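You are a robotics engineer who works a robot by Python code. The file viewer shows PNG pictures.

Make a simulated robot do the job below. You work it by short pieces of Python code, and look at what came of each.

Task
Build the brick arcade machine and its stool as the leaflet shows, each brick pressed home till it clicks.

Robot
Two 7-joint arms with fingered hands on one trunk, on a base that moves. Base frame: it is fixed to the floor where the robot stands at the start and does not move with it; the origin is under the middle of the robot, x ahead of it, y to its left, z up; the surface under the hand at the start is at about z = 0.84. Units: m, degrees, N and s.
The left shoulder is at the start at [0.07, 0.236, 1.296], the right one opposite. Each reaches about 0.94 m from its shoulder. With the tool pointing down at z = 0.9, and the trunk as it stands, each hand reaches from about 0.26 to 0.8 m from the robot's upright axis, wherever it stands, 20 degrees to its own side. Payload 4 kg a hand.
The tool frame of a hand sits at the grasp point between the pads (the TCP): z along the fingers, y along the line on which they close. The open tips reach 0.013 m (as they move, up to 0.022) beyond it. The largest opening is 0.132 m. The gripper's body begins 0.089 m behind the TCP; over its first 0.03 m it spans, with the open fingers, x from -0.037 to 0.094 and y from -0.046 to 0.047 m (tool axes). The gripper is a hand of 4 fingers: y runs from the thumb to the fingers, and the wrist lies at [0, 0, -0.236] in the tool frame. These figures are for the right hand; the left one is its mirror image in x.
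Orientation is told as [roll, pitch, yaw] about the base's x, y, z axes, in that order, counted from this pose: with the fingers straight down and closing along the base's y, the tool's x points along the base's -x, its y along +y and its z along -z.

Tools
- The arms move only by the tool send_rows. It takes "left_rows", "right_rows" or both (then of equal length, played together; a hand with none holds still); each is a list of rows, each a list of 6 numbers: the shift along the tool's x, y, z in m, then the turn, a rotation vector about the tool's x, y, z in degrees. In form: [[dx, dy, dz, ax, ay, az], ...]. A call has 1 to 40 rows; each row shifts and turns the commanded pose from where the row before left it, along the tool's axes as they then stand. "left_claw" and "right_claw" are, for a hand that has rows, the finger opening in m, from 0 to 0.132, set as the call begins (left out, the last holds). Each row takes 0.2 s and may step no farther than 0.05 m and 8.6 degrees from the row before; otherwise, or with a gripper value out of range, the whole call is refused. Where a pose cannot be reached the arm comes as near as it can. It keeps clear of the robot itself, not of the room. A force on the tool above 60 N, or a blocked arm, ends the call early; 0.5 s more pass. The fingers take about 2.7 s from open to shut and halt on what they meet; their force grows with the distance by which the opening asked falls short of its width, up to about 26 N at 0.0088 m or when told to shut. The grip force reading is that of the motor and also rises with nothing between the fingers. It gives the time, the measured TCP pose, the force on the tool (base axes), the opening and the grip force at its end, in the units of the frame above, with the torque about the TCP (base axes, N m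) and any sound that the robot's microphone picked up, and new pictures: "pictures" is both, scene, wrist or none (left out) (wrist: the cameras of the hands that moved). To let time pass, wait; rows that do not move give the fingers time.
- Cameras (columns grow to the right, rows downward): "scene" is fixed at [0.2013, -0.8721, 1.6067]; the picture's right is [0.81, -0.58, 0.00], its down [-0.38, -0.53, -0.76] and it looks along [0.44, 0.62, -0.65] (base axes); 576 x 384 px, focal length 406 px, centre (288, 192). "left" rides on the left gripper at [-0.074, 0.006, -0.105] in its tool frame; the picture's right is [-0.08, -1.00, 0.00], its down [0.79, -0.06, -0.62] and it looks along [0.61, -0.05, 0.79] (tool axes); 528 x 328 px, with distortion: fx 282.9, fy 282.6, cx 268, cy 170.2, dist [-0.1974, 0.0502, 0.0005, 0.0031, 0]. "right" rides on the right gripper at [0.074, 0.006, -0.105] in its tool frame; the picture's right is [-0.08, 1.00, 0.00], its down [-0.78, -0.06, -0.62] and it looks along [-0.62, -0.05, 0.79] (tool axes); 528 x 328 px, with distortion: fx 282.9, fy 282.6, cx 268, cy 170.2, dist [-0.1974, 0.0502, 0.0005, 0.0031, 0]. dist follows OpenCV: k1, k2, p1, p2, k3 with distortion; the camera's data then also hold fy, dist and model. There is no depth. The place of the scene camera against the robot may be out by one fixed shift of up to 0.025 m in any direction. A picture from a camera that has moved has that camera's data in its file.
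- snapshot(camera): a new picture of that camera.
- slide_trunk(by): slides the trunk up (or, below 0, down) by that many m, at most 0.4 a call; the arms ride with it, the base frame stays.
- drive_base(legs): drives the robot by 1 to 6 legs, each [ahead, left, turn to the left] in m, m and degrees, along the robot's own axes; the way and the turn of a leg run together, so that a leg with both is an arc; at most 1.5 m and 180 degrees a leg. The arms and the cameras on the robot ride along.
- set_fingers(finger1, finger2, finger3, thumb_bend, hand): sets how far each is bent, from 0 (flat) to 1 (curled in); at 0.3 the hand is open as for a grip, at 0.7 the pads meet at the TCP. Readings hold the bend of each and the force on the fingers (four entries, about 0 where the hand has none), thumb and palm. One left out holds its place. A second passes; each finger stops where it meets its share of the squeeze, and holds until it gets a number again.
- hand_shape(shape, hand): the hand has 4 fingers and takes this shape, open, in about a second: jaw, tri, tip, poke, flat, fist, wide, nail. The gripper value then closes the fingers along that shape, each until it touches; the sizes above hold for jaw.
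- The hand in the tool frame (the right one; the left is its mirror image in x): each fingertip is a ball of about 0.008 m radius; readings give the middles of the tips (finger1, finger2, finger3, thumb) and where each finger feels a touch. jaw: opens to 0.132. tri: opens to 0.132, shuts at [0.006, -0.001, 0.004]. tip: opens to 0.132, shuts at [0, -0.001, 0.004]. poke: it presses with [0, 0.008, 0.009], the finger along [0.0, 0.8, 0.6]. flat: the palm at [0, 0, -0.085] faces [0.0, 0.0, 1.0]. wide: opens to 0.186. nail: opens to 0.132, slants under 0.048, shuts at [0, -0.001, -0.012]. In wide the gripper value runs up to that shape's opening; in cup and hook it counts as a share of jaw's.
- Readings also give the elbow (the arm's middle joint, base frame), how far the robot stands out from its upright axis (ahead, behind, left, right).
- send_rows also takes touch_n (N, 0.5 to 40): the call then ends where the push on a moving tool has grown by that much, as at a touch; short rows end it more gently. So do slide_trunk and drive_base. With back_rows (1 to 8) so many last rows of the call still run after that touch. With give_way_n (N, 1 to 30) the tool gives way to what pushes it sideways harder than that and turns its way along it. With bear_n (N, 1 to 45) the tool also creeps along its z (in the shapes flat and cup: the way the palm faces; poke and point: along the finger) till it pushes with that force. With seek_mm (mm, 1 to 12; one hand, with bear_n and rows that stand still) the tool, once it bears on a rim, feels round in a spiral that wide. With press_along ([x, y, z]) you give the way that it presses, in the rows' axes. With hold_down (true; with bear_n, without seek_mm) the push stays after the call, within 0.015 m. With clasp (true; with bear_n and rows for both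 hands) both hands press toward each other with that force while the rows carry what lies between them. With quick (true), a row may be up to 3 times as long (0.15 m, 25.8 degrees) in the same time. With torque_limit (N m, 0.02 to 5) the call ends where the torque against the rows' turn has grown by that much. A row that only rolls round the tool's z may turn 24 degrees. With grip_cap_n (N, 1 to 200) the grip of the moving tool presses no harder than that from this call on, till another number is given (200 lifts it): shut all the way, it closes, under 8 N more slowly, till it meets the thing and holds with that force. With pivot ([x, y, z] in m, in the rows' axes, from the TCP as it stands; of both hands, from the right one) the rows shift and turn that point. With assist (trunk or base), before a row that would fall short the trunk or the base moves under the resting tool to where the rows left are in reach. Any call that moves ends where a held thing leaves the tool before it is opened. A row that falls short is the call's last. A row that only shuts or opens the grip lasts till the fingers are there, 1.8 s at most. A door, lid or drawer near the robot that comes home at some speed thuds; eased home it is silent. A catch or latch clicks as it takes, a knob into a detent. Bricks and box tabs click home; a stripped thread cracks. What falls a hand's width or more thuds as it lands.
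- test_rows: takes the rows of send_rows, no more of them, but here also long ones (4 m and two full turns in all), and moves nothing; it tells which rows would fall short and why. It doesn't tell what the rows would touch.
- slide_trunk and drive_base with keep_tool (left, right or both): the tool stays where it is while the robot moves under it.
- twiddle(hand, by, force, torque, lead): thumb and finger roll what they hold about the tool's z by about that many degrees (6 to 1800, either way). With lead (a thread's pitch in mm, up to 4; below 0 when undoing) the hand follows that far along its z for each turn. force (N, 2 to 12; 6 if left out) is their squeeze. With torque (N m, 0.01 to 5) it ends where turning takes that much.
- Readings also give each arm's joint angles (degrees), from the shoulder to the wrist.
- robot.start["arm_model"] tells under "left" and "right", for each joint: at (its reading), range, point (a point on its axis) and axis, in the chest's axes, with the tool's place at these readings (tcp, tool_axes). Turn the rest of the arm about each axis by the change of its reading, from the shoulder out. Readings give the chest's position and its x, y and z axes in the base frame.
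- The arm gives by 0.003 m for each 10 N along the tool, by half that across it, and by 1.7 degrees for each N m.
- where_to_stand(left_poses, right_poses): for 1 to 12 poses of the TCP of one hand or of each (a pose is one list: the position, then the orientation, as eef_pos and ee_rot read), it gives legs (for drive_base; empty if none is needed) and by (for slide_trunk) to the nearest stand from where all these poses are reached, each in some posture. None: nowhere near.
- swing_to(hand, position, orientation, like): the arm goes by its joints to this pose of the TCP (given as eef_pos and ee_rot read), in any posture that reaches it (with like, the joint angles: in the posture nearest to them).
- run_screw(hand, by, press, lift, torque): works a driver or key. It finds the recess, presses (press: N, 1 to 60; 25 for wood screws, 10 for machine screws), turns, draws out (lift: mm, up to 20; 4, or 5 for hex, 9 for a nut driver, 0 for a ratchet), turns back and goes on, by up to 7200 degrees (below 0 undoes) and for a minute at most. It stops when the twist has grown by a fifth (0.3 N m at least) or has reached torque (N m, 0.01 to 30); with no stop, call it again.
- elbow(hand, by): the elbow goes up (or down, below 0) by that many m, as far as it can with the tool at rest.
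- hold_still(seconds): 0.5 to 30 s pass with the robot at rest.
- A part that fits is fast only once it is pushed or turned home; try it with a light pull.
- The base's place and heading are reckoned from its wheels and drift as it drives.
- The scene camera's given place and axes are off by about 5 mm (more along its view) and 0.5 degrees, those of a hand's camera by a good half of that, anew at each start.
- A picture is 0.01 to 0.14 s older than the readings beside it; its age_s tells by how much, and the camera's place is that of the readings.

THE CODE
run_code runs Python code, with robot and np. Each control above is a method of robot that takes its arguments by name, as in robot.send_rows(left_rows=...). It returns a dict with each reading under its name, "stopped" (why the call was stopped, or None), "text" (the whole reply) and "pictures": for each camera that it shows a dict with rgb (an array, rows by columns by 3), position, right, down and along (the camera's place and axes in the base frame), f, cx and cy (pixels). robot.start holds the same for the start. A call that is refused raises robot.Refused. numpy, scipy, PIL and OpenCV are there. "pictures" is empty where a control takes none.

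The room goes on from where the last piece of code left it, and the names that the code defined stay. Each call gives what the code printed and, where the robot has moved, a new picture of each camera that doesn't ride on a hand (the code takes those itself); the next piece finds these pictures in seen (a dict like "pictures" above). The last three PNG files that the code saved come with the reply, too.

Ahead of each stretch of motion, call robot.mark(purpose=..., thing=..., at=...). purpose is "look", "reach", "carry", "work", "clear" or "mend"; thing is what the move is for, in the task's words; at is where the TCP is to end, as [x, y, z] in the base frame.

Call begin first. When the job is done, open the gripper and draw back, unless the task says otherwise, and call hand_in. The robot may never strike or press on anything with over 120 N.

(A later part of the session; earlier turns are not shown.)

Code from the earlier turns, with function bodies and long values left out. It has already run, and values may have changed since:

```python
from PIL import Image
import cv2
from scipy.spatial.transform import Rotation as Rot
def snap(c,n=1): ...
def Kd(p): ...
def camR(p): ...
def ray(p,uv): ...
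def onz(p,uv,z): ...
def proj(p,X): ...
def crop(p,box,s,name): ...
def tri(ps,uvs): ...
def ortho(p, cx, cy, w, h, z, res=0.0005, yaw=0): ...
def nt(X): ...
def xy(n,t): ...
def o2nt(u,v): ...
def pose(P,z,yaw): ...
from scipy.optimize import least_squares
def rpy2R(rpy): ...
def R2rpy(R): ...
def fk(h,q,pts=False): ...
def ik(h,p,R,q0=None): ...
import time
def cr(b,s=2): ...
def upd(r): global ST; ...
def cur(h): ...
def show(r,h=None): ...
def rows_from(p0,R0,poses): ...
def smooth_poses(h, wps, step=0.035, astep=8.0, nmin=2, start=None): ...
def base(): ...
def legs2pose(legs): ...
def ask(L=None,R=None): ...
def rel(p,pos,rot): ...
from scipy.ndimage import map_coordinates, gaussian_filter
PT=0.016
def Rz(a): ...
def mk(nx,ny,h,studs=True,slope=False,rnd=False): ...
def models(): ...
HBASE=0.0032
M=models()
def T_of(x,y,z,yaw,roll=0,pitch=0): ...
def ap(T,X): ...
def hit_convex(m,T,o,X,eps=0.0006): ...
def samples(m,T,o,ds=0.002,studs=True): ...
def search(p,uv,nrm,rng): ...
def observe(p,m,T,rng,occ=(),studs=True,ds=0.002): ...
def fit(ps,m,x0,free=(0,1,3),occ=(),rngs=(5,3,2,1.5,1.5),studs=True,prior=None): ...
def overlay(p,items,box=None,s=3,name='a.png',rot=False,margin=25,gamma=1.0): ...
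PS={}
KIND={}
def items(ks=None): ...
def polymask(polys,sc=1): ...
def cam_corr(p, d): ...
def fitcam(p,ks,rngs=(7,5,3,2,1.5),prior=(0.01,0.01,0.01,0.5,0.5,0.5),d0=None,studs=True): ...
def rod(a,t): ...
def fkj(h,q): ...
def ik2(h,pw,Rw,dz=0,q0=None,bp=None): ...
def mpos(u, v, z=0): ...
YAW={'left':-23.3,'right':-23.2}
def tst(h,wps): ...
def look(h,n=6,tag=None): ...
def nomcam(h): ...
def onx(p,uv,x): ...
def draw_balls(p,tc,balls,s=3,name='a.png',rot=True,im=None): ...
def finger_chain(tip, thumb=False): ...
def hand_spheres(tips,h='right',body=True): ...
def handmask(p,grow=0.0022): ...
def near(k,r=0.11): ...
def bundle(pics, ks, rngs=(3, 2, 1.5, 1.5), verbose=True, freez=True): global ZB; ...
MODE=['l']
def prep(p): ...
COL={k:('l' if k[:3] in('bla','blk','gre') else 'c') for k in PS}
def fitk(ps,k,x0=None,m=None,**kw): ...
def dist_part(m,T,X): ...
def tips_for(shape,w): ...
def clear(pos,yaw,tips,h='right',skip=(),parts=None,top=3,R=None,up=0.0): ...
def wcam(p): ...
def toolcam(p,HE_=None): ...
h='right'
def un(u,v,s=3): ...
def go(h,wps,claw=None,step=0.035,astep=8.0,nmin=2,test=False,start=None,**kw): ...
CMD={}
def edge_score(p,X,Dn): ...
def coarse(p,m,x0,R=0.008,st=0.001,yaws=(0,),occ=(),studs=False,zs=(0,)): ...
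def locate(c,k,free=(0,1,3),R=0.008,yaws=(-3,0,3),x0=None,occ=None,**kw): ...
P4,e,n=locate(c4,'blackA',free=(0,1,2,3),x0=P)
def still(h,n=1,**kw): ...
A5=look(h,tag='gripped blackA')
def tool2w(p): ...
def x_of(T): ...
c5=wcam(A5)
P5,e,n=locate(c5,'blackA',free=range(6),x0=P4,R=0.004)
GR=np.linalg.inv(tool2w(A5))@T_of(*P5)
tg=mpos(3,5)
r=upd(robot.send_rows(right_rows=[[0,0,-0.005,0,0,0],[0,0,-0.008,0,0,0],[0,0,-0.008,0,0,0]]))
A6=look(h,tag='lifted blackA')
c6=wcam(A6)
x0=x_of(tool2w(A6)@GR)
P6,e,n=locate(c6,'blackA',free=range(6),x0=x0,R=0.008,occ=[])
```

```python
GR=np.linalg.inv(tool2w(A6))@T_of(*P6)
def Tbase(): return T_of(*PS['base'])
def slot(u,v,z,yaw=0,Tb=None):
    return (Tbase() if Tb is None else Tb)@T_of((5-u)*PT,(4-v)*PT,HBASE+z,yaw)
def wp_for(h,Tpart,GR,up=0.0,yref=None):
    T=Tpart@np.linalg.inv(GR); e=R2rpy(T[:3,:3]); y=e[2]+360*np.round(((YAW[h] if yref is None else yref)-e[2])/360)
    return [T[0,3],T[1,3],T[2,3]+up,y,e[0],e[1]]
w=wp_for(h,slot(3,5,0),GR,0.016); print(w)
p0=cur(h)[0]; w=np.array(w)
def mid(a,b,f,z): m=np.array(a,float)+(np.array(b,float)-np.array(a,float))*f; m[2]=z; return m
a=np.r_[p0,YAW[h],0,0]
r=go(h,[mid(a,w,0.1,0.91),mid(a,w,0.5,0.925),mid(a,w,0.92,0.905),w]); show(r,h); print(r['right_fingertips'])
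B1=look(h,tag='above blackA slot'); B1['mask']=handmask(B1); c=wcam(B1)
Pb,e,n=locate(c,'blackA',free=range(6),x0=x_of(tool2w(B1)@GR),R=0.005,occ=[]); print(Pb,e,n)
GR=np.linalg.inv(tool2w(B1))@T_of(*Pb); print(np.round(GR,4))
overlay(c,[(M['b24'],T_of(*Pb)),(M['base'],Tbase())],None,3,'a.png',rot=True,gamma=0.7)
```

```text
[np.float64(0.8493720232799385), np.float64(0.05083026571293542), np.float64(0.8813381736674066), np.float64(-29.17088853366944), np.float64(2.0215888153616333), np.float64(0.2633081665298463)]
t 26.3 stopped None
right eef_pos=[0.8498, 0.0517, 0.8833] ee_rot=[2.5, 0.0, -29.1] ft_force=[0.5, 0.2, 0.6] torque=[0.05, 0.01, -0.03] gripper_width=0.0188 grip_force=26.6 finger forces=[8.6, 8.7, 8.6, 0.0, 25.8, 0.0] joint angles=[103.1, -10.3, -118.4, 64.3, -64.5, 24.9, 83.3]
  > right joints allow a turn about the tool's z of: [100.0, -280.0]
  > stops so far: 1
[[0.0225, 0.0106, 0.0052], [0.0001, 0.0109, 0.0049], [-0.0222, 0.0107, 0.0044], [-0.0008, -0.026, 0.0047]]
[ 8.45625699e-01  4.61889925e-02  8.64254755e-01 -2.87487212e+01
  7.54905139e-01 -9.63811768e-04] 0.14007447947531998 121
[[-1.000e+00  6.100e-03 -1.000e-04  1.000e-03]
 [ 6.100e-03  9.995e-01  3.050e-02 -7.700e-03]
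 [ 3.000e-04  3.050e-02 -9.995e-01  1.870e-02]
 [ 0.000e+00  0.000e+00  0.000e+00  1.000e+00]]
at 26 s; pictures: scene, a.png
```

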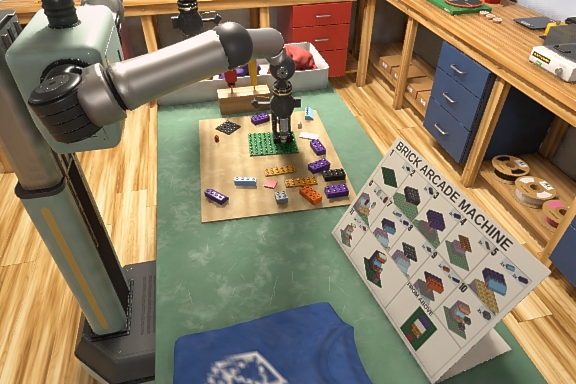

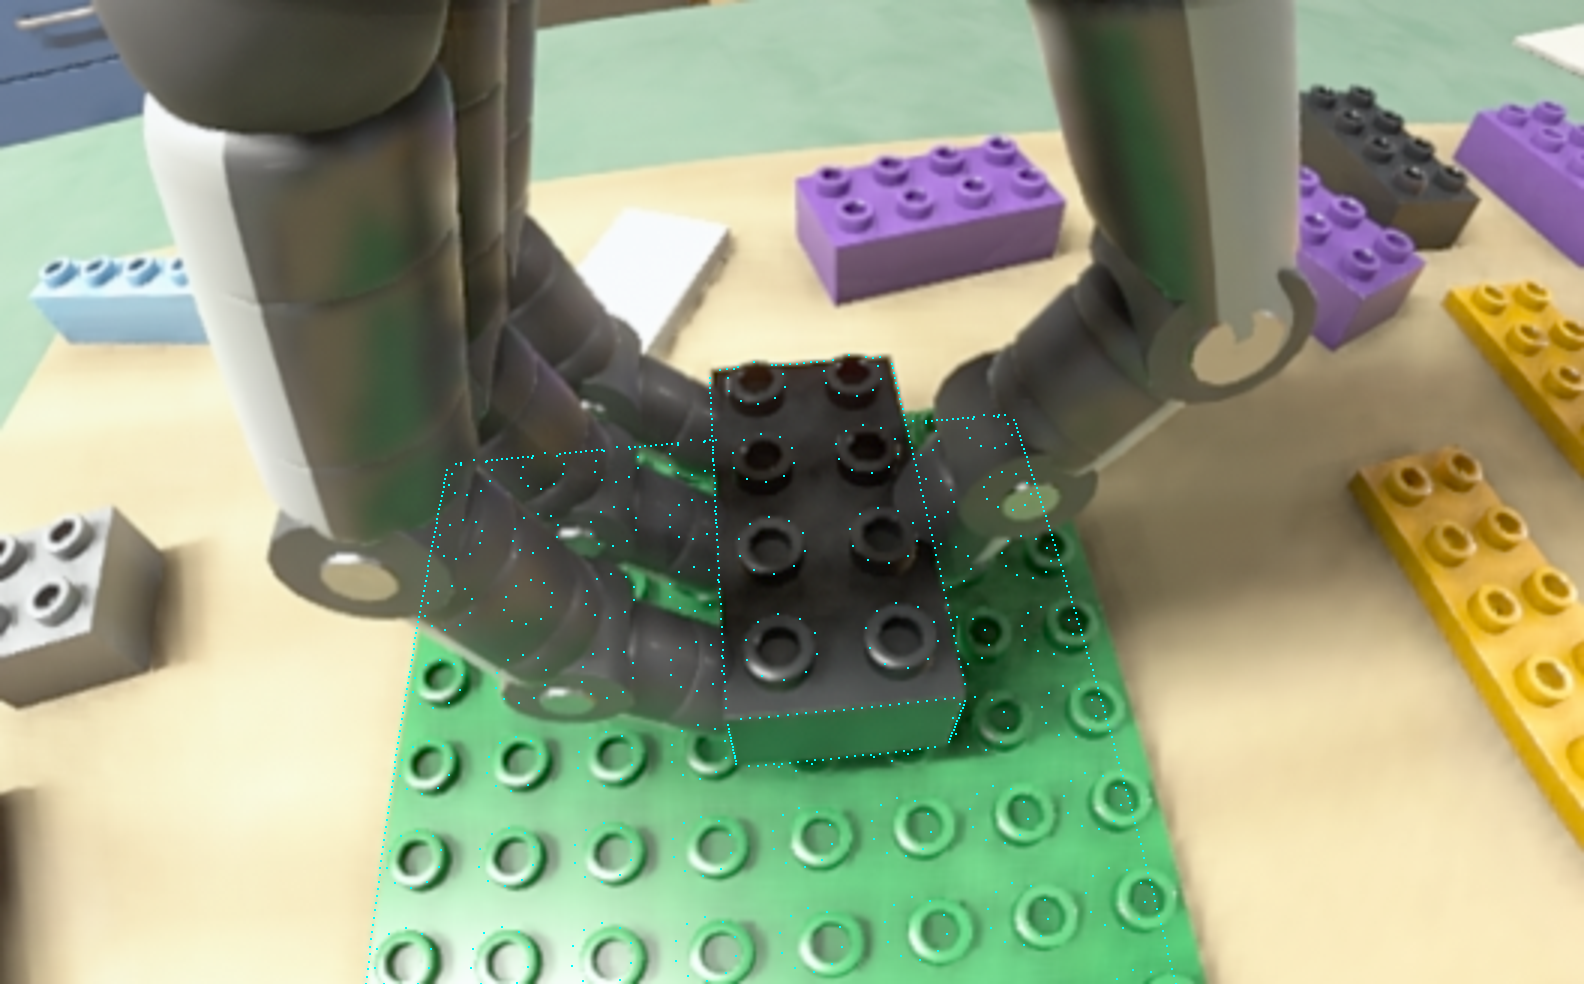

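```python
from scipy.optimize import minimize
def gmag(p,X,Dn,hw=0.7):
    g=prep(p); uv=proj(p,X); t=proj(p,X+Dn*1e-4)-uv; t/=np.linalg.norm(t,axis=1,keepdims=True)+1e-12; nr=np.c_[-t[:,1],t[:,0]]
    a,b=uv+nr*hw,uv-nr*hw; G=0
    for c in range(3): G=G+(map_coordinates(g[c],[a[:,1],a[:,0]],order=1,mode='nearest')-map_coordinates(g[c],[b[:,1],b[:,0]],order=1,mode='nearest'))**2
    return np.sqrt(G)
def ring(S,r,z,N=24):
    th=np.arange(N)*2*np.pi/N; P=(S[:,None,:]+np.c_[r*np.cos(th),r*np.sin(th),np.full(N,z)][None]).reshape(-1,3); D=np.tile(np.c_[-np.sin(th),np.cos(th),0*th],(len(S),1)); return P,D
MODE[0]='l'; T=T_of(*Pb)
for z in [0.003,0.0035,0.004,0.0045,0.005]:
    s=''
    for rr in np.arange(0.0024,0.0056,0.0003):
        P_,D_=ring(M['b24']['S'],rr,z); s+=f'{gmag(c,ap(T,P_),D_@T[:3,:3].T).mean():5.1f}'
    print(z,s)
print(np.round(np.arange(0.0024,0.0056,0.0003),4))
for k in ['pur3','grey2','yel1','whitet','pur2','bsl']:
    x,e,n=locate(c,k,R=0.01); print(k,np.round((x-PS[k])[:2]*1000,1),round((x-PS[k])[3],1),round(e,2),n)
Image.fromarray(B1['rgb']).crop((120,0,420,130)).rotate(180).resize((1500,650),Image.BICUBIC).save('a.png')
```

```text
0.003  13.8 17.7 24.8 29.5 29.6 26.4 22.7 20.4 18.1 18.2 18.2
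0.0035  17.0 24.6 28.4 27.8 25.3 23.5 23.5 25.7 25.0 23.1 19.7
0.004  22.1 32.0 33.2 25.4 19.1 20.4 24.9 30.2 31.3 26.2 18.5
0.0045  26.2 34.4 34.0 26.6 19.2 19.5 25.7 29.4 30.6 26.6 18.5
0.005  27.7 31.9 31.1 27.7 25.0 23.1 23.7 24.4 23.0 23.1 19.3
[0.0024 0.0027 0.003  0.0033 0.0036 0.0039 0.0042 0.0045 0.0048 0.0051
 0.0054]
pur3 [-2.  -4.6] -0.8 0.19 198
grey2 [ 1.8 -1. ] 2.0 0.1 83
yel1 [-2.1 -2. ] -1.3 0.15 159
whitet [-0.1 -4.7] 0.2 0.06 69
pur2 [-4.6 -6.7] -0.5 0.19 75
bsl [-0.2  2.2] -1.2 0.04 22
at 26 s; pictures: a.png
```

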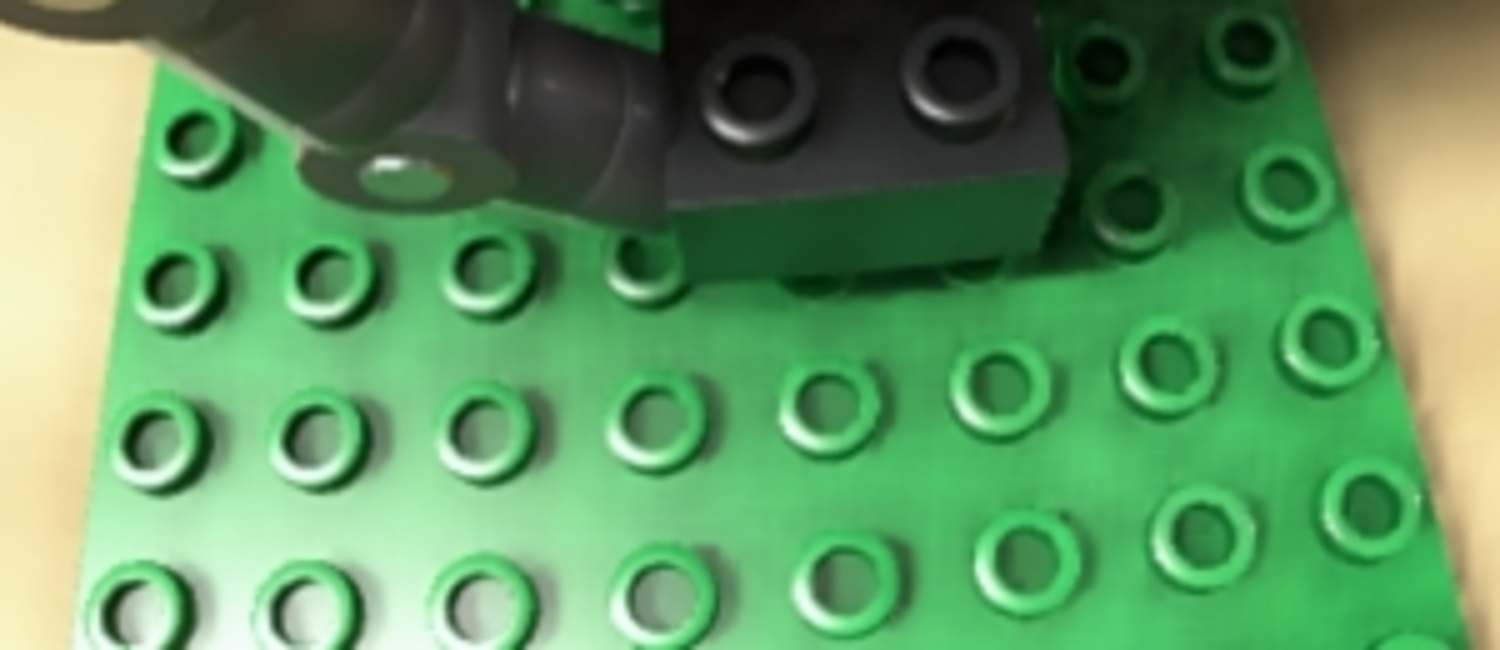

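```python
SR=0.0047; SRI=0.00288; SH=0.0043
def model_samples(p,m,T,occ,studs=True):
    o=np.array(p['position']); P,D,K=samples(m,T,o,0.0012,False)
    if studs and len(m['S']):
        for rr in (SR,SRI):
            a,b=ring(m['S'],rr,SH,20); P=np.vstack([P,a]); D=np.vstack([D,b]); K=np.r_[K,np.full(len(a),2)]
    X=ap(T,P); keep=~hit_convex(m,T,o,X)
    for mm,TT in occ: keep&=~hit_convex(mm,TT,o,X,-0.0006 if mm is not m and np.linalg.norm(TT[:3,3]-T[:3,3])>1 else 0.0002)
    uv=proj(p,X); h_,w_=p['rgb'].shape[:2]; Xc=(X-o)@camR(p).T
    keep&=(uv[:,0]>3)&(uv[:,0]<w_-4)&(uv[:,1]>3)&(uv[:,1]<h_-4)&(Xc[:,2]>0.01)&(np.hypot(Xc[:,0],Xc[:,1])<1.3*Xc[:,2])
    if p.get('mask') is not None:
        ui=np.clip(np.round(uv).astype(int),0,[w_-1,h_-1]); keep&=~p['mask'][ui[:,1],ui[:,0]]
    return P[keep],D[keep],K[keep]
def polish(p,parts,x0,free=(0,1,2,3),occ=(),grid=0.0,yaws=(0,),zs=(0,)):
    # parts: [(model, T in the moving frame, colour mode)]; maximise the edge energy over the frame's pose
    x=np.array(list(x0)+[0]*(6-len(x0)),float); sc=np.array([1e-3,1e-3,1e-3,1,1,1]); free=list(free)
    def collect(x):
        T=T_of(*x); out={}
        for i,(m,Tl,md) in enumerate(parts):
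            P,D,K=model_samples(p,m,T@Tl,list(occ)+[(mm,T@TT) for j,(mm,TT,_) in enumerate(parts) if j!=i])
            if len(P): out.setdefault(md,[]).append((ap(Tl,P),D@Tl[:3,:3].T))
        return {md:(np.vstack([a for a,b in v]),np.vstack([b for a,b in v])) for md,v in out.items()}
    def score(x,S,hw,sub=1):
        T=T_of(*x); t=0;n=0
        for md,(P,D) in S.items():
            MODE[0]=md; G=gmag(p,ap(T,P[::sub]),D[::sub]@T[:3,:3].T,hw); t+=(np.tanh(G/70)**0.8).sum(); n+=len(G)
        return t/max(n,1)
    if grid:
        S=collect(x); g=np.arange(-grid,grid+1e-9,0.001); sub=max(1,sum(len(v[0]) for v in S.values())//500)|1
        cand=[x+[a,b,z,dy,0,0] for a in g for b in g for dy in yaws for z in zs]; x=cand[int(np.argmax([score(y,S,1.0,sub) for y in cand]))]
    for hw,stp in ((1.0,0.7),(0.7,0.3)):
        S=collect(x)
        def f(d): y=x.copy(); y[free]+=d*sc[free]; return -score(y,S,hw)
        s=minimize(f,np.zeros(len(free)),method='Nelder-Mead',options=dict(initial_simplex=np.vstack([np.zeros(len(free)),np.eye(len(free))*stp]),xatol=0.02,fatol=1e-5,maxfev=500)); x[free]+=s.x*sc[free]
    return x,round(-s.fun,3),sum(len(v[0]) for v in S.values())
I4=np.eye(4)
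t0=time.time()
xb=PS['base'].copy(); xb[:2]+=[-0.001,-0.003]
xb,s_,n=polish(c,[(M['base'],I4,'l')],xb,occ=[(M['b24'],T_of(*Pb))],grid=0.005,yaws=(-1,0,1),zs=(0,0.002,0.004)); print(xb,xb-PS['base'],s_,n)
xb6,s_,n=polish(c,[(M['base'],I4,'l')],xb,free=range(6),occ=[(M['b24'],T_of(*Pb))]); print(xb6,s_,n)
Pb2,s_,n=polish(c,[(M['b24'],I4,'l')],Pb,free=range(6)); print(Pb,'\n',Pb2,s_,n,time.time()-t0)
overlay(c,[(M['b24'],T_of(*Pb2)),(M['base'],T_of(*xb6))],(110,0,420,230),5,'a.png',rot=True,gamma=0.7)
```

```text
[  0.82185442   0.07273279   0.84705939 -28.625571     0.
   0.        ] [-0.00323584 -0.00200449  0.00425939  0.44248908  0.          0.        ] 0.512 1104
[  0.8221994    0.07244811   0.84628919 -29.09259203  -1.54318947
  -0.69583774] 0.548 1105
[ 8.45625699e-01  4.61889925e-02  8.64254755e-01 -2.87487212e+01
  7.54905139e-01 -9.63811768e-04] 
 [  0.84557913   0.04607464   0.86460089 -29.06594232   0.31183876
  -0.58399371] 0.539 362 2.476511001586914
at 26 s; pictures: a.png
```

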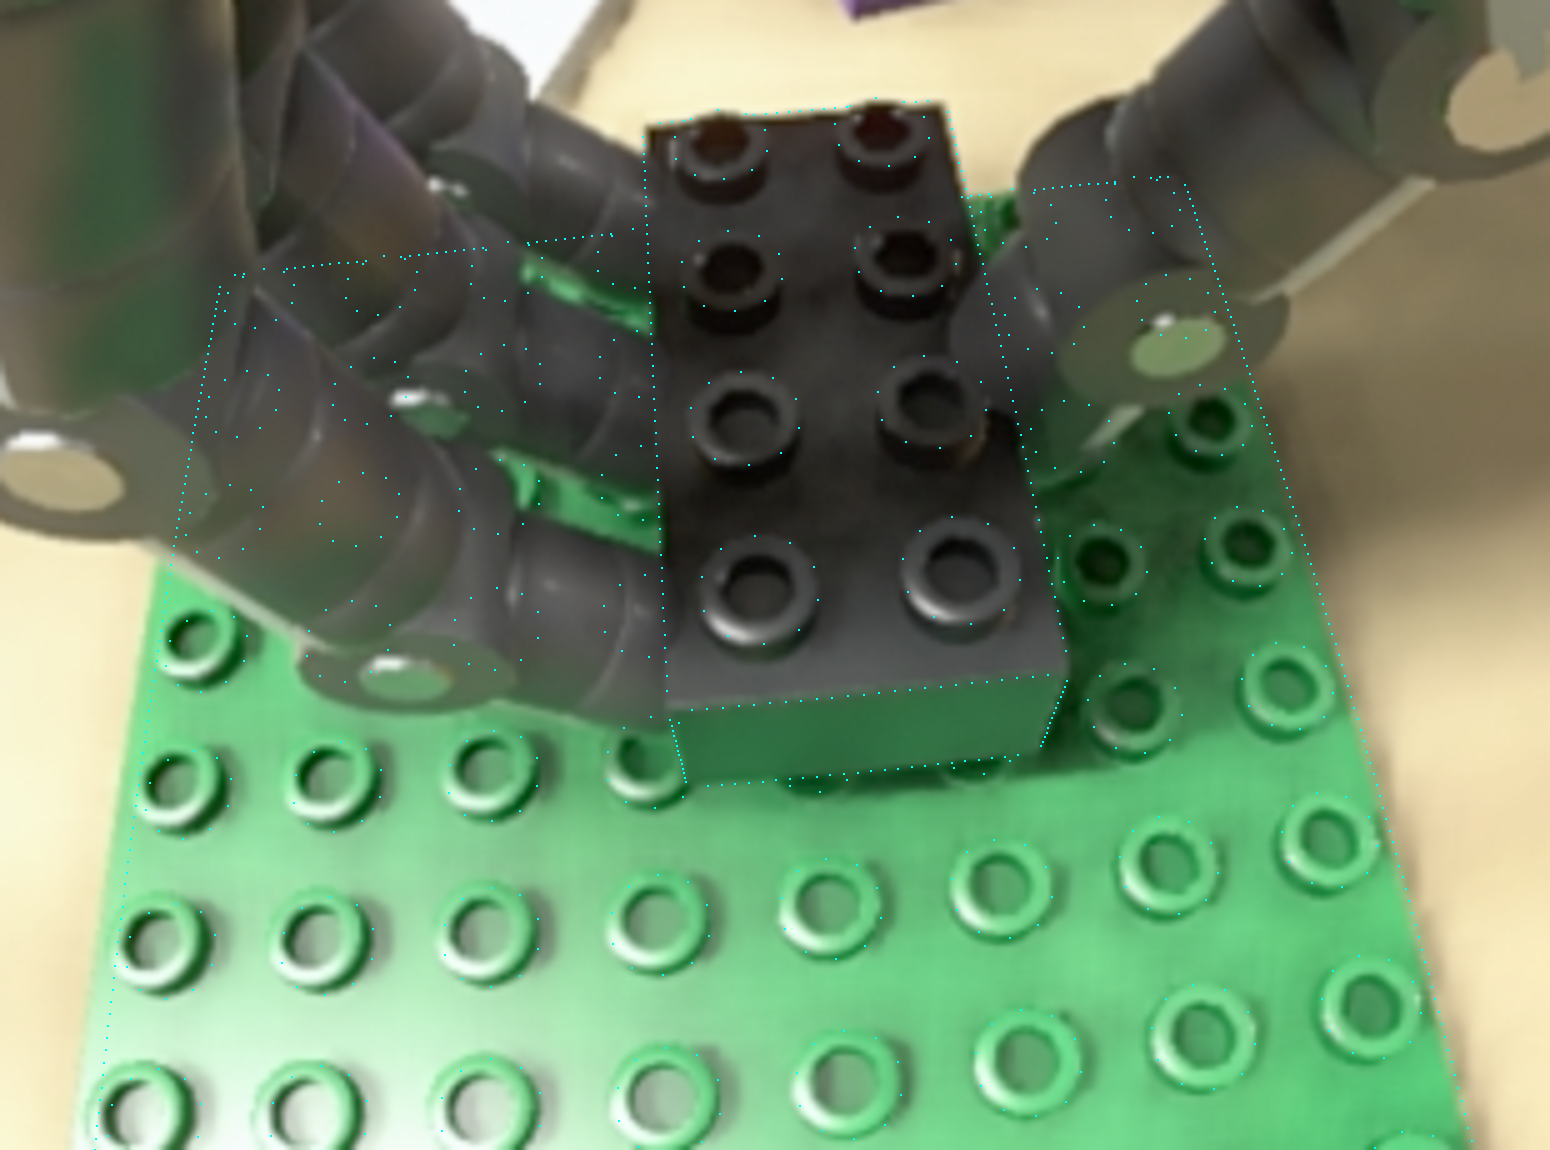

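```python
def find_studs(p,m,T,occ,R=0.003,md='l',minvis=0.8):
    # image position of each visible stud's top centre
    MODE[0]=md; o=np.array(p['position']); out=[]; h_,w_=p['rgb'].shape[:2]
    for s in m['S']:
        a,b=ring(s[None],SR,SH,20); a2,b2=ring(s[None],SRI,SH,20); P=np.vstack([a,a2]); D=np.vstack([b,b2]); X=ap(T,P); Dn=D@T[:3,:3].T
        Xc=(X-o)@camR(p).T
        if (Xc[:,2]<0.02).any() or (np.hypot(Xc[:,0],Xc[:,1])>1.25*Xc[:,2]).any(): continue
        uv=proj(p,X); keep=(uv[:,0]>2)&(uv[:,0]<w_-3)&(uv[:,1]>2)&(uv[:,1]<h_-3)
        if keep.mean()<minvis: continue
        if p.get('mask') is not None:
            ui=np.clip(np.round(uv).astype(int),0,[w_-1,h_-1]); keep&=~p['mask'][ui[:,1],ui[:,0]]
        if keep.mean()<minvis: continue
        for mm,TT in occ: keep&=~hit_convex(mm,TT,o,X,0.0)
        if keep.mean()<minvis: continue
        X,Dn=X[keep],Dn[keep]; c0=np.zeros(3)
        for rr,st in ((R,0.0004),(0.0004,0.0001)):
            g=np.arange(-rr,rr+1e-9,st); S=c0+np.array([[a,b,0] for a in g for b in g])@T[:3,:3].T
            G=gmag(p,(X[None]+S[:,None]).reshape(-1,3),np.tile(Dn,(len(S),1))).reshape(len(S),-1); sc=(np.tanh(G/70)**0.7).mean(1); i=np.argmax(sc); c0=S[i]
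            if st>0.0002: con=sc[i]/np.median(sc)
        cen=s+[0,0,SH]; out.append((cen,proj(p,ap(T,cen)+c0)[0],con))
    return out
def fit2(p,parts,x0,free=(0,1,2,3),occ=(),R=0.003,edges=(3,2,1.5),prior=None,verbose=False,ew=0.35):
    # studs as points plus box edges; parts: [(model, T in the moving frame, colour mode)]
    x=np.array(list(x0)+[0]*(6-len(x0)),float); xi=x.copy(); sc=np.array([1e-3,1e-3,1e-3,1,1,1]); free=list(free); pr=np.array(prior if prior is not None else [10,10,10,5,3,3])
    for it,rng in enumerate(edges):
        T=T_of(*x); SP=[];SU=[];SW=[];EO=[]
        for i,(m,Tl,md) in enumerate(parts):
            oc=list(occ)+[(mm,T@TT) for j,(mm,TT,_) in enumerate(parts) if j!=i]
            for cen,uv,con in find_studs(p,m,T@Tl,oc,R if it==0 else 0.0012,'l'): SP.append(ap(Tl,cen)); SU.append(uv); SW.append(np.clip((con-1)*4,0.2,1))
            MODE[0]=md; o=observe(p,m,T@Tl,rng,oc,False)
            if o and len(o['P']): o['P']=ap(Tl,o['P']); EO.append(o)
        SP=np.array(SP).reshape(-1,3);SU=np.array(SU).reshape(-1,2);SW=np.array(SW)
        EP,EQ,EN,EW=[np.concatenate([o[a] for o in EO]) for a in ('P','q','n','w')] if EO else (np.zeros((0,3)),np.zeros((0,2)),np.zeros((0,2)),np.zeros(0))
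        def res(y):
            T=T_of(*y); return (proj(p,ap(T,SP))-SU)*SW[:,None], ((proj(p,ap(T,EP))-EQ)*EN).sum(1)*EW
        def rho(r,s): return np.sign(r)*np.sqrt(2*s*s*(np.sqrt(1+(r/s)**2)-1))
        fs=1.0 if it==0 else 0.35
        def f(d):
            y=x.copy(); y[free]+=d*sc[free]; a,b=res(y); return np.r_[rho(a.ravel(),fs),rho(b,fs)*ew,((y-xi)/sc/pr)[free]*0.3]
        s=least_squares(f,np.zeros(len(free))); x[free]+=s.x*sc[free]
    a,b=res(x); J=s.jac; sd=np.sqrt(np.diag(np.linalg.pinv(J.T@J)))*0.3
    info=f"studs {len(SP)} med {np.median(np.linalg.norm(a,axis=1)) if len(SP) else 0:.2f}px edges {len(b)} med {np.median(np.abs(b)) if len(b) else 0:.2f}px sd {np.round(sd,2)}"
    return x,info
np.set_printoptions(suppress=True,precision=4,linewidth=160)
HBASE=0.0064; M=models()
x0=xb.copy(); x0[2]=0.8455
for fr in [(0,1,2,3),range(6)]:
    x,info=fit2(c,[(M['base'],I4,'c')],x0,fr,occ=[(M['b24'],T_of(*Pb))],R=0.004,edges=(5,3,2,1.5)); print(x,info)
xb6=x
Pb2,info=fit2(c,[(M['b24'],I4,'l')],Pb,range(6),R=0.0015,edges=(2,1.5)); print(Pb2,info)
overlay(c,[(M['b24'],T_of(*Pb2)),(M['base'],T_of(*xb6))],(110,0,420,230),5,'a.png',rot=True,gamma=0.7)
```

```text
[  0.8222   0.0727   0.8443 -29.0244   0.       0.    ] studs 21 med 0.71px edges 71 med 0.33px sd [0.05 0.06 0.14 0.07]
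[  0.8223   0.0725   0.8434 -29.1287  -1.2045  -0.5015] studs 21 med 0.47px edges 59 med 0.43px sd [0.07 0.06 0.14 0.07 0.19 0.29]
[  0.8456   0.0459   0.8643 -29.1134   0.2187  -0.5788] studs 3 med 0.33px edges 62 med 0.14px sd [0.21 0.29 0.34 0.21 0.67 0.34]
at 26 s; pictures: a.png
```

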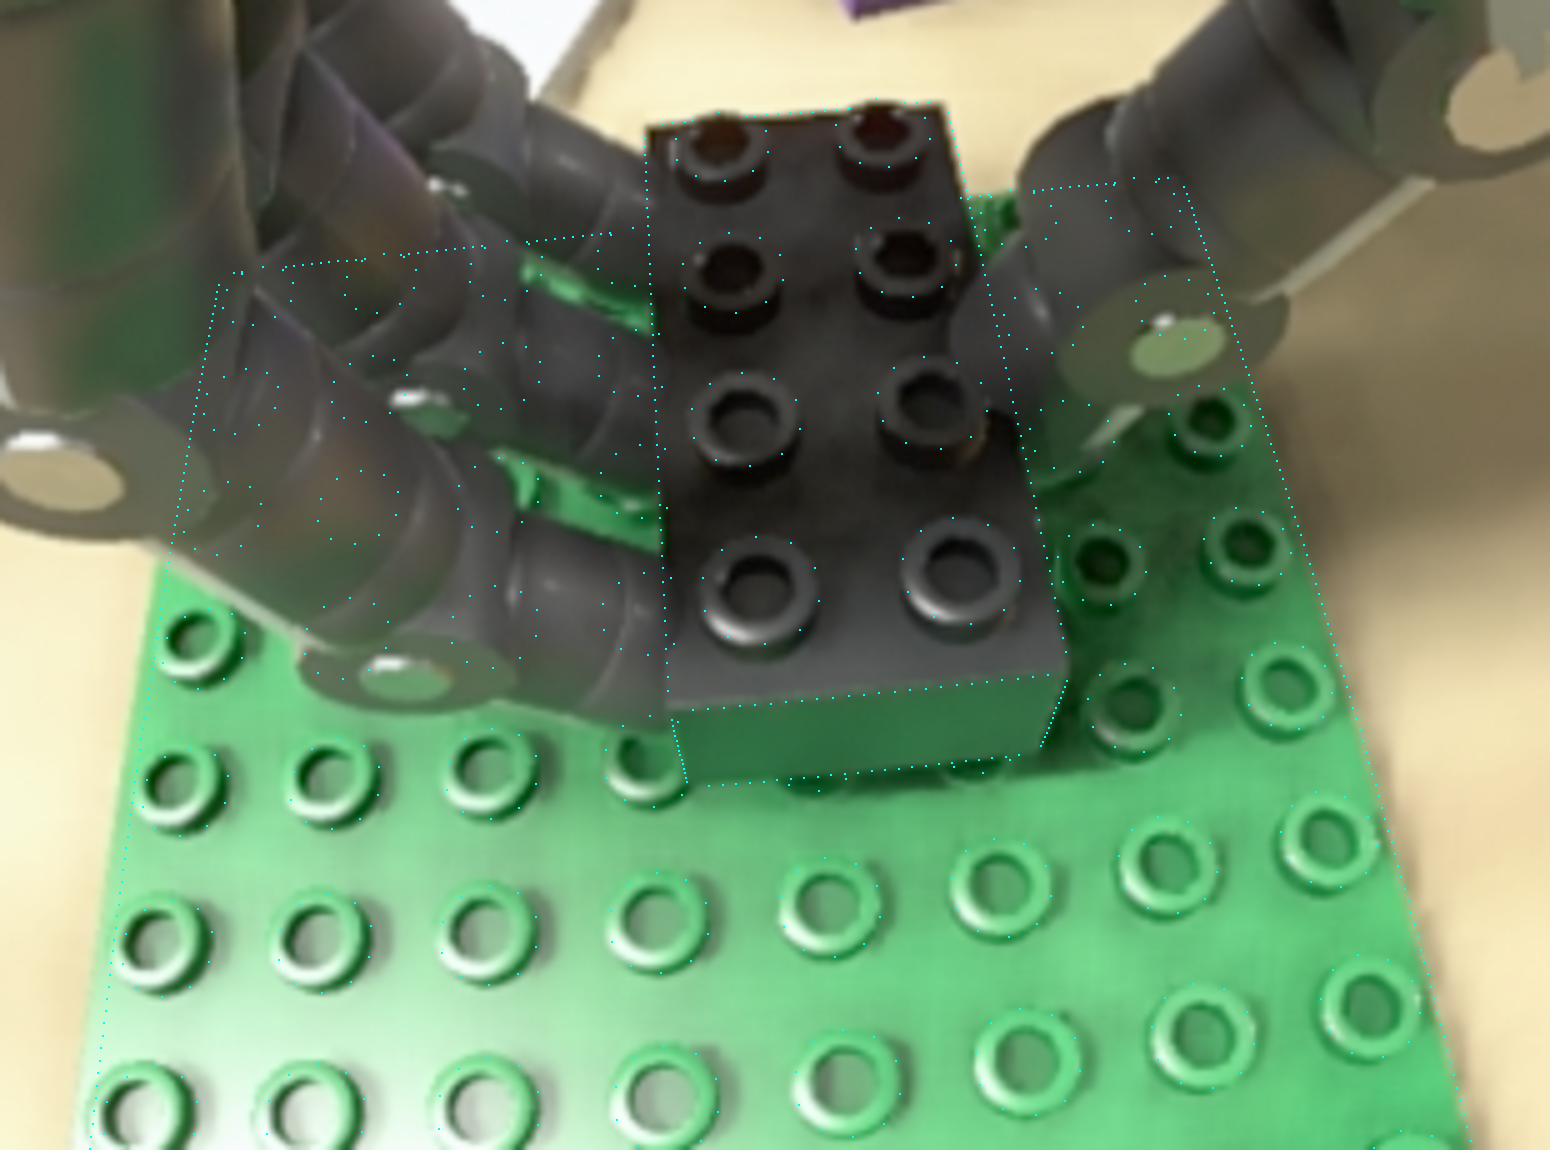

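```python
T=T_of(*xb6); FS=find_studs(c,M['base'],T,[(M['b24'],T_of(*Pb2))],0.002)
SP=np.array([f[0] for f in FS]); SU=np.array([f[1] for f in FS])
MODE[0]='c'; o=observe(c,M['base'],T,5,[(M['b24'],T_of(*Pb2))],False)
def ff(y,extra):
    T=T_of(*(xb6+y[:6]*[1e-3,1e-3,1e-3,1,1,1])); q=dict(c)
    S=SP+[0,0,y[6]*1e-3]; E=o['P']*[1,1+y[7]*0.01*('w' in extra),1]
    if 'k' in extra: q['dist']=c['dist']+[y[8]*0.01,0,0,0,0]
    return (proj(q,ap(T,S))-SU), ((proj(q,ap(T,E))-o['q'])*o['n']).sum(1)
for extra in ['','w','k']:
    s=least_squares(lambda y:np.r_[ff(y,extra)[0].ravel(),ff(y,extra)[1]*0.5,y*0.001],np.zeros(9),loss='soft_l1',f_scale=0.3); a,b=ff(s.x,extra); print(extra,xb6+s.x[:6]*[1e-3,1e-3,1e-3,1,1,1],s.x[6:],np.median(np.linalg.norm(a,axis=1)),np.median(np.abs(b)))
    if extra=='':
        for p_,u_,r_,f_ in zip(SP,SU,a,FS): print(np.round(p_[:2]/PT,1),np.round(u_),np.round(r_,2),round(f_[2],2))
        print(np.round(b,1))
```

```text
[  0.8224   0.0725   0.8439 -28.8547  -0.2503  -1.2508] [-0.3286  0.      0.    ] 0.7867148990264443 0.2617019352821806
[-1.5 -3.5] [145.  28.] [0.66 0.43] 1.64
[-1.5 -2.5] [179.  22.] [0.19 0.2 ] 1.7
[-1.5 -1.5] [214.  18.] [-0.41 -0.28] 1.72
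[-1.5 -0.5] [251.  14.] [-1.06 -0.79] 1.57
[-1.5  0.5] [288.  10.] [-1.93 -0.85] 1.39
[-0.5 -3.5] [154.  62.] [0.53 0.05] 1.54
[-0.5 -2.5] [186.  57.] [ 0.16 -0.12] 1.63
[-0.5 -1.5] [219.  53.] [-0.34 -0.51] 1.62
[-0.5 -0.5] [254.  49.] [-0.64 -0.73] 1.58
[-0.5  0.5] [289.  46.] [-1.21 -1.15] 1.43
[-0.5  1.5] [321.  41.] [0.5  1.03] 1.35
[-0.5  2.5] [354.  41.] [0.99 0.14] 1.38
[-0.5  3.5] [386.  39.] [0.74 0.34] 1.37
[ 0.5 -3.5] [162.  92.] [ 0.49 -0.  ] 1.58
[ 0.5 -2.5] [193.  89.] [ 0.11 -0.49] 1.51
[0.5 1.5] [321.  74.] [0.91 0.96] 1.38
[0.5 2.5] [352.  72.] [0.78 0.81] 1.37
[0.5 3.5] [383.  71.] [0.61 0.66] 1.33
[ 1.5 -3.5] [170. 120.] [ 0.6  -0.15] 1.55
[ 1.5 -2.5] [199. 117.] [ 0.53 -0.4 ] 1.64
[ 2.5 -3.5] [177. 145.] [0.64 0.12] 1.62
[-1.6 -1.8 -3.3 -3.  -0.7  2.7  2.4  2.6  2.3  2.1 -4.5 -3.3 -4.5  1.6  1.7  1.5  1.4  1.3  1.1 -3.9 -4.1  0.7  0.9  0.7  0.7  0.5  0.6  0.5  0.1  0.2 -0.1
  0.1  0.3  0.3  0.3  0.1  0.2  0.2  0.1 -0.1 -0.   0.   0.3  0.3  0.  -0.2  0.1  0.2  0.1  0.3  0.3  0.2  0.3  0.2  0.2  0.1 -0.   0.  -0.  -0.   0.   0.
  0.  -0.   0.  -0.  -0.3 -0.2  0.1  0.1 -0.1]
w [  0.8225   0.0724   0.842  -28.7671   0.0082  -1.6211] [1.5016 1.4094 0.    ] 0.7258950372365599 0.24875461572373192
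k [  0.8225   0.0724   0.8436 -28.8573  -0.1759  -1.466 ] [-0.3526  0.      0.5036] 0.6916011940093446 0.25247625196523477
at 26 s; pictures: none, as the robot has not moved
```

```python
def rect(p,T,x0,x1,y0,y1,z,res=0.0001):
    xs=np.arange(x1,x0,-res); ys=np.arange(y1,y0,-res); Y,X=np.meshgrid(ys,xs)
    uv=proj(p,ap(T,np.stack([X,Y,np.full(X.shape,z)],-1).reshape(-1,3))).reshape(*X.shape,2).astype(np.float32)
    return cv2.remap(p['rgb'],uv[...,0],uv[...,1],cv2.INTER_CUBIC)
xx=np.array([0.8224,0.0727,0.8445,-29.0,0,0])
im=rect(c,T_of(*xx),-0.032,0.032,-0.072,0.072,HBASE+SH)
im=np.ascontiguousarray(im)
for s in M['base']['S']:
    u,v=(0.072-s[1])/1e-4,(0.032-s[0])/1e-4
    cv2.drawMarker(im,(int(u),int(v)),(255,0,0),cv2.MARKER_CROSS,10)
    for a in np.arange(0,6.28,0.5):
        for rr in (SR,SRI): cv2.circle(im,(int(u+rr*1e4*np.cos(a)),int(v+rr*1e4*np.sin(a))),1,(255,0,0))
Image.fromarray(im).save('a.png')
```

```text
at 26 s; pictures: a.png
```

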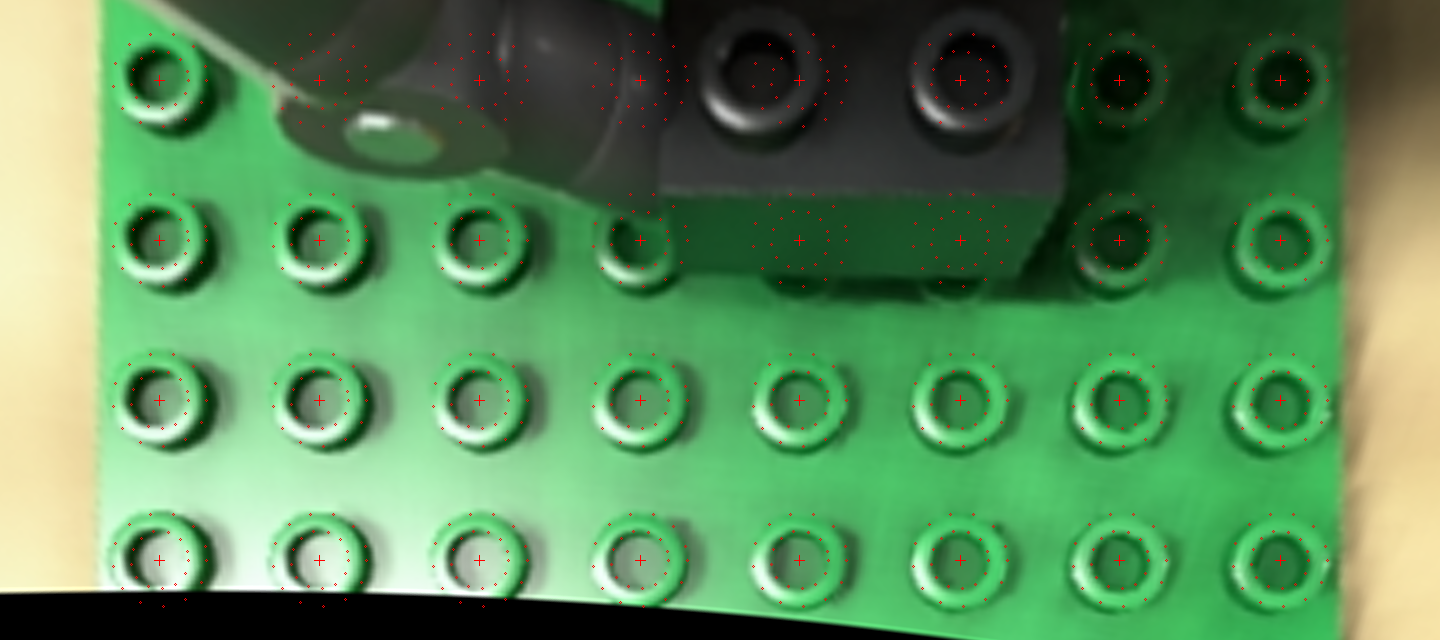

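```python
PS['base']=xx.copy(); Pb2[5]=-0.3; Pb2[4]=0.4
GR=np.linalg.inv(tool2w(B1))@T_of(*Pb2)
Tt=slot(3,5,0); print('brick vs slot',x_of(np.linalg.inv(Tt)@T_of(*Pb2)))
w1=wp_for(h,Tt,GR,0.0075); w2=wp_for(h,Tt,GR,-0.001)
r=go(h,[w1,w2],step=0.004,touch_n=3); show(r,h)
def check(h,k,Tt,occ=(),name='a.png',parts=None,free=range(6),x0=None,gamma=0.7):
    global GR
    p=look(h,tag='check '+k); p['mask']=handmask(p,0.001); c=wcam(p); m=M[KIND[k]]
    MODE[0]=COL[k]; x=x_of(tool2w(p)@GR) if x0 is None else x0
    x=coarse(c,m,x,0.003,0.0007,occ=occ,zs=(-0.003,-0.0015,0,0.0015,0.003,0.0045),studs=True)
    x,info=fit2(c,[(m,I4,COL[k])],x,free,occ=occ,R=0.0012,edges=(3,2,1.5),prior=[3,3,3,3,2,2]); print('held',x,info)
    G=np.linalg.inv(tool2w(p))@T_of(*x); print('in hand',G[:3,3],'change',x_of(np.linalg.inv(GR)@G))
    return p,c,x,G
B2,c,x,G=check(h,'blackA',Tt)
xb,info=fit2(c,[(M['base'],I4,'c')],PS['base'],occ=[(M['b24'],T_of(*x))],R=0.003); print(xb,info)
print('brick vs slot',x_of(np.linalg.inv(slot(3,5,0,Tb=T_of(*xb)))@T_of(*x)))
overlay(c,[(M['b24'],T_of(*x)),(M['base'],T_of(*xb))],(110,0,420,230),5,'a.png',rot=True,gamma=0.7)
```

```text
brick vs slot [ 0.0013  0.0038  0.0134 -0.1134  0.4    -0.3   ]
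t 27.8 stopped None
right eef_pos=[0.8493, 0.0528, 0.8739] ee_rot=[1.9, 0.3, -29.0] ft_force=[1.9, 3.1, 10.1] torque=[-0.02, -0.02, 0.01] gripper_width=0.0187 grip_force=26.0 finger forces=[7.8, 8.0, 8.0, 0.0, 24.3, 0.1] joint angles=[101.9, -10.8, -119.0, 63.3, -64.3, 24.6, 82.8]
  > right joints allow a turn about the tool's z of: [100.0, -280.0]
  > stops so far: 1
held [  0.8444   0.048    0.857  -29.2122  -0.0522   0.5307] studs 5 med 0.18px edges 65 med 0.24px sd [0.22 0.24 0.28 0.18 0.56 0.31]
in hand [ 0.0019 -0.0071  0.0166] change [-0.001   0.0007  0.0021 -0.2     0.1479  0.5316]
[  0.8225   0.0739   0.8454 -28.7696   0.       0.    ] studs 23 med 0.94px edges 72 med 0.26px sd [0.04 0.05 0.12 0.05]
brick vs slot [-0.0004  0.0039  0.0052 -0.4426 -0.0522  0.5307]
at 28 s; pictures: scene, a.png
```

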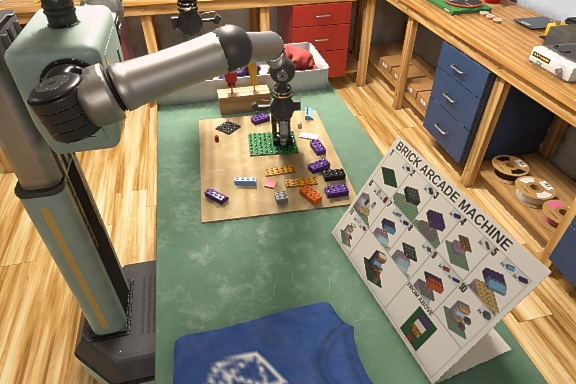

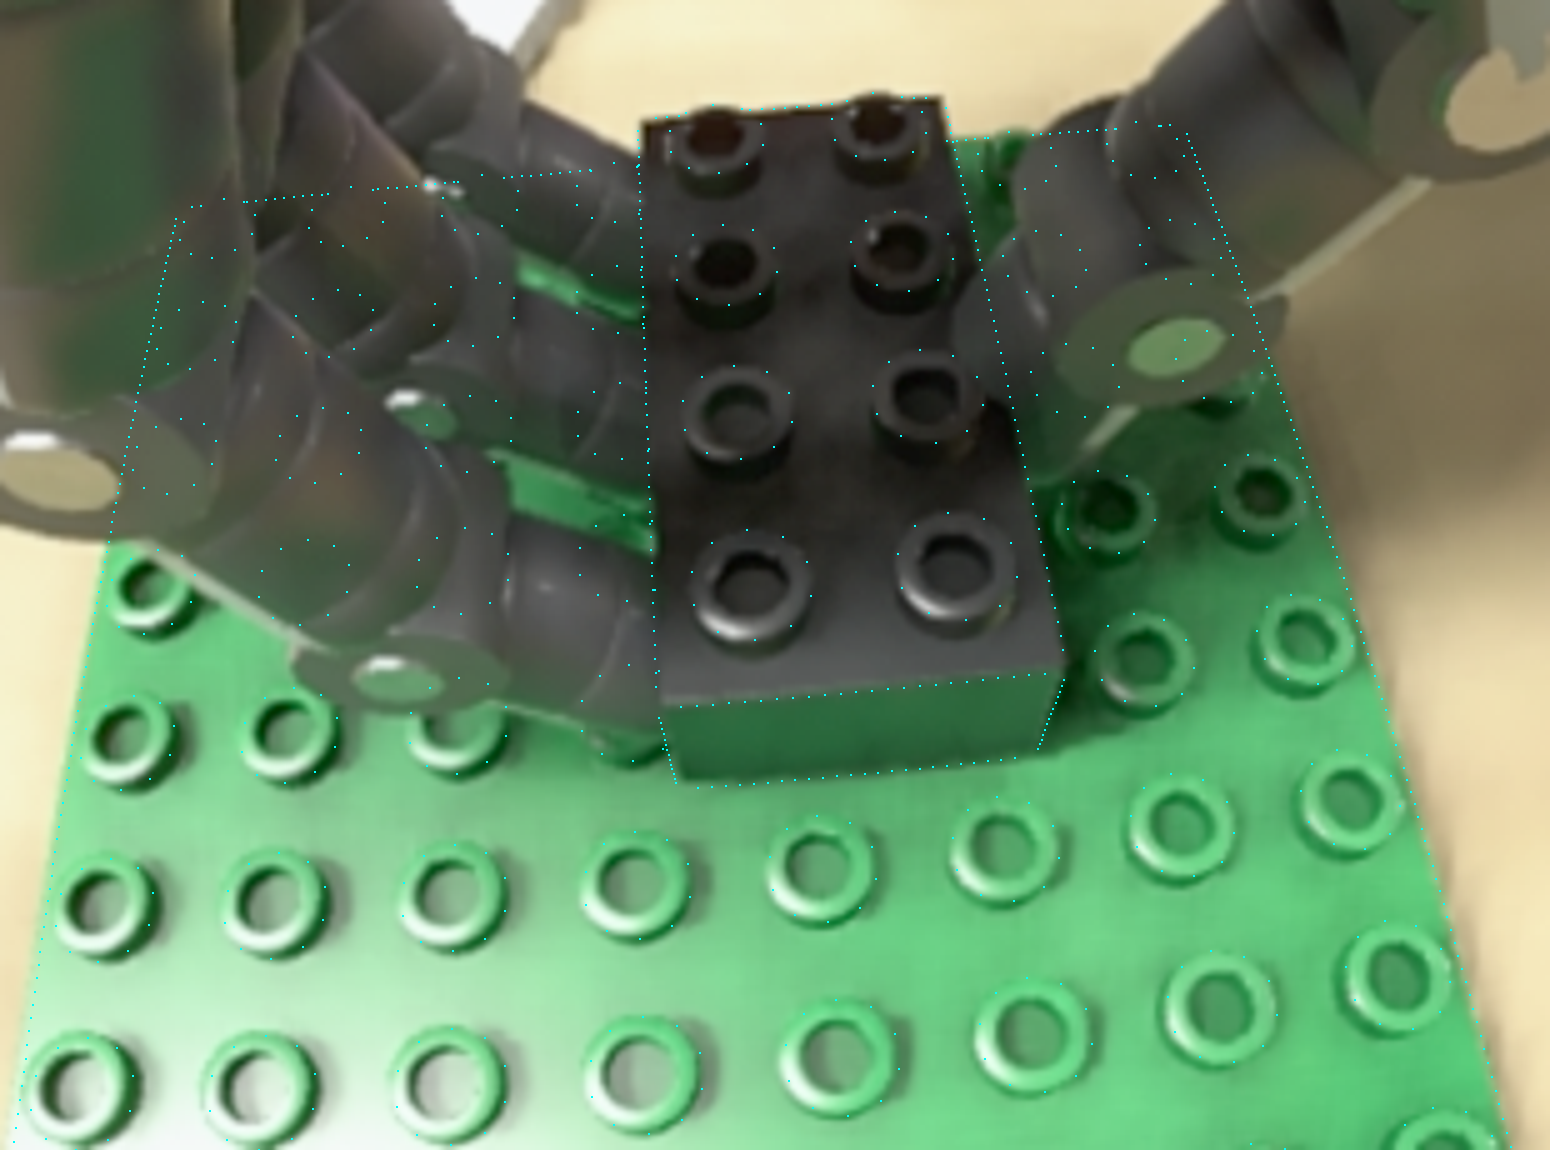

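```python
print(w1,w2)
p0,R0_,poses,Q=smooth_poses(h,[w1,w2],0.004,8,2,(B1['tcp'],rpy2R(B1['rot']))); print(Q); print(np.array(rows_from(p0,R0_,poses)))
print(B1['tcp'],B1['rot'],B1['position'],wcam(B1)['position']); print(B2['tcp'],B2['rot'],B2['position'],wcam(B2)['position'])
print(r['text'])
```

```text
[np.float64(0.8469586676258378), np.float64(0.049042483932803874), np.float64(0.8773611022503209), np.float64(-28.988663405028795), np.float64(2.1000648504670654), np.float64(0.30008644843865934)] [np.float64(0.8469586676258378), np.float64(0.049042483932803874), np.float64(0.868861102250321), np.float64(-28.988663405028795), np.float64(2.1000648504670654), np.float64(0.30008644843865934)]
[[  0.8487   0.0506   0.8818 -29.0559   2.3417   0.1188]
 [  0.8471   0.0492   0.8785 -28.9939   2.119    0.2859]
 [  0.847    0.049    0.8746 -28.9887   2.1001   0.3001]
 [  0.847    0.049    0.8706 -28.9887   2.1001   0.3001]
 [  0.847    0.049    0.8689 -28.9887   2.1001   0.3001]]
[[ 0.0005 -0.0015  0.0015  0.1583  0.1205 -0.039 ]
 [ 0.0007 -0.0022  0.0032  0.223   0.1694 -0.0555]
 [ 0.     -0.0003  0.0039  0.0189  0.0144 -0.0047]
 [-0.     -0.0001  0.0039  0.      0.      0.    ]
 [-0.     -0.0001  0.0018  0.      0.      0.    ]]
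[0.8498 0.0517 0.8833] [  2.5   0.  -29.1] [0.7854 0.0895 0.9888] [0.7847 0.0885 0.9885]
[0.8493 0.0528 0.8739] [  1.9   0.3 -29. ] [0.7844 0.0899 0.9789] [0.7852 0.0902 0.9795]
time: 27.8
left_eef_pos: [0.7033, 0.3291, 1.0824]
left_ee_rot: [-0.1, 0.1, -23.3]
left_ft_force: [0.0, 0.4, 0.1]
left_torque: [0.04, -0.01, 0.01]
left_gripper_width: 0.1318
left_grip_force: 0.1
left_shape: jaw
left_bend: [0.3, 0.3, 0.3, 0.3]
left_finger forces: [0.1, 0.0, 0.1, 0.0, 0.0, 0.0]
left_fingertips: [[-0.0228, 0.0742, 0.0049], [-0.0003, 0.0746, 0.0047], [0.0229, 0.0739, 0.0047], [-0.0004, -0.075, 0.0035]]
left_joint angles: [158.1, 61.6, -125.5, 142.6, -84.4, 38.6, -106.9]
left_elbow: [0.6399, 0.6146, 1.3838]
right_eef_pos: [0.8493, 0.0528, 0.8739]
right_ee_rot: [1.9, 0.3, -29.0]
right_ft_force: [1.9, 3.1, 10.1]
right_torque: [-0.02, -0.02, 0.01]
right_gripper_width: 0.0187
right_grip_force: 26.0
right_shape: jaw
right_bend: [0.68, 0.68, 0.68, 0.6]
right_finger forces: [7.8, 8.0, 8.0, 0.0, 24.3, 0.1]
right_fingertips: [[0.0232, 0.0118, 0.0056], [0.0001, 0.0124, 0.005], [-0.0231, 0.0116, 0.0047], [-0.0003, -0.025, 0.0025]]
right_touch: [[0.0227, 0.0092, 0.0051], [0.0005, 0.0086, 0.0044], [-0.0232, 0.0093, 0.005], [0.0006, -0.0215, 0.004]]
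right_joint angles: [101.9, -10.8, -119.0, 63.3, -64.3, 24.6, 82.8]
right_elbow: [0.6016, -0.0996, 1.2732]
right joints allow a turn about the tool's z of: [100.0, -280.0]
trunk travel left (down, up): [-0.695, 0.245]
robot x, y, heading: [0.2874, 0.1876, -23.4]
stands out: [0.618, 0.288, 0.607, 0.3]
chest position: [0.2921, 0.1923, 1.2169]
chest axes: [[0.9184, -0.3957, -0.0023], [0.3957, 0.9184, -0.0021], [0.0029, 0.001, 1.0]]
stops so far: 1
at 28 s; pictures: none, as the robot has not moved
```

```python
w3=list(w1); w3[2]=0.8772
r=go(h,[w3],start=CMD[h],step=0.005); show(r,h); print(r['chest position'])
B3,c,x,G=check(h,'blackA',Tt)
xb,info=fit2(c,[(M['base'],I4,'c')],PS['base'],occ=[(M['b24'],T_of(*x))],R=0.003); print(xb,info)
print('brick vs slot',x_of(np.linalg.inv(slot(3,5,0,Tb=T_of(*xb)))@T_of(*x)))
print(B3['position'],c['position'])
```

```text
t 28.7 stopped None
right eef_pos=[0.8464, 0.051, 0.876] ee_rot=[1.8, 0.4, -29.2] ft_force=[0.1, 0.4, -0.9] torque=[0.06, 0.01, 0.01] gripper_width=0.0182 grip_force=26.2 finger forces=[8.8, 8.4, 8.4, 0.1, 25.4, 0.0] joint angles=[102.4, -10.6, -118.7, 63.9, -64.9, 24.7, 83.0]
  > right joints allow a turn about the tool's z of: [100.0, -280.0]
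  > stops so far: 1
[0.2926, 0.1919, 1.2159]
held [  0.8409   0.0475   0.8597 -29.7425   0.2106   1.6918] studs 4 med 0.23px edges 60 med 0.29px sd [0.21 0.29 0.31 0.18 0.65 0.32]
in hand [ 0.003  -0.0062  0.0161] change [-0.0022  0.0016  0.0026 -0.5243  0.5117  1.5947]
[  0.8215   0.0741   0.8437 -28.8289   0.       0.    ] studs 23 med 0.92px edges 68 med 0.44px sd [0.04 0.05 0.12 0.05]
brick vs slot [-0.0022  0.0021  0.0096 -0.9136  0.2106  1.6918]
[0.7827 0.0889 0.9819] [0.7827 0.0887 0.9817]
at 29 s; pictures: scene
```

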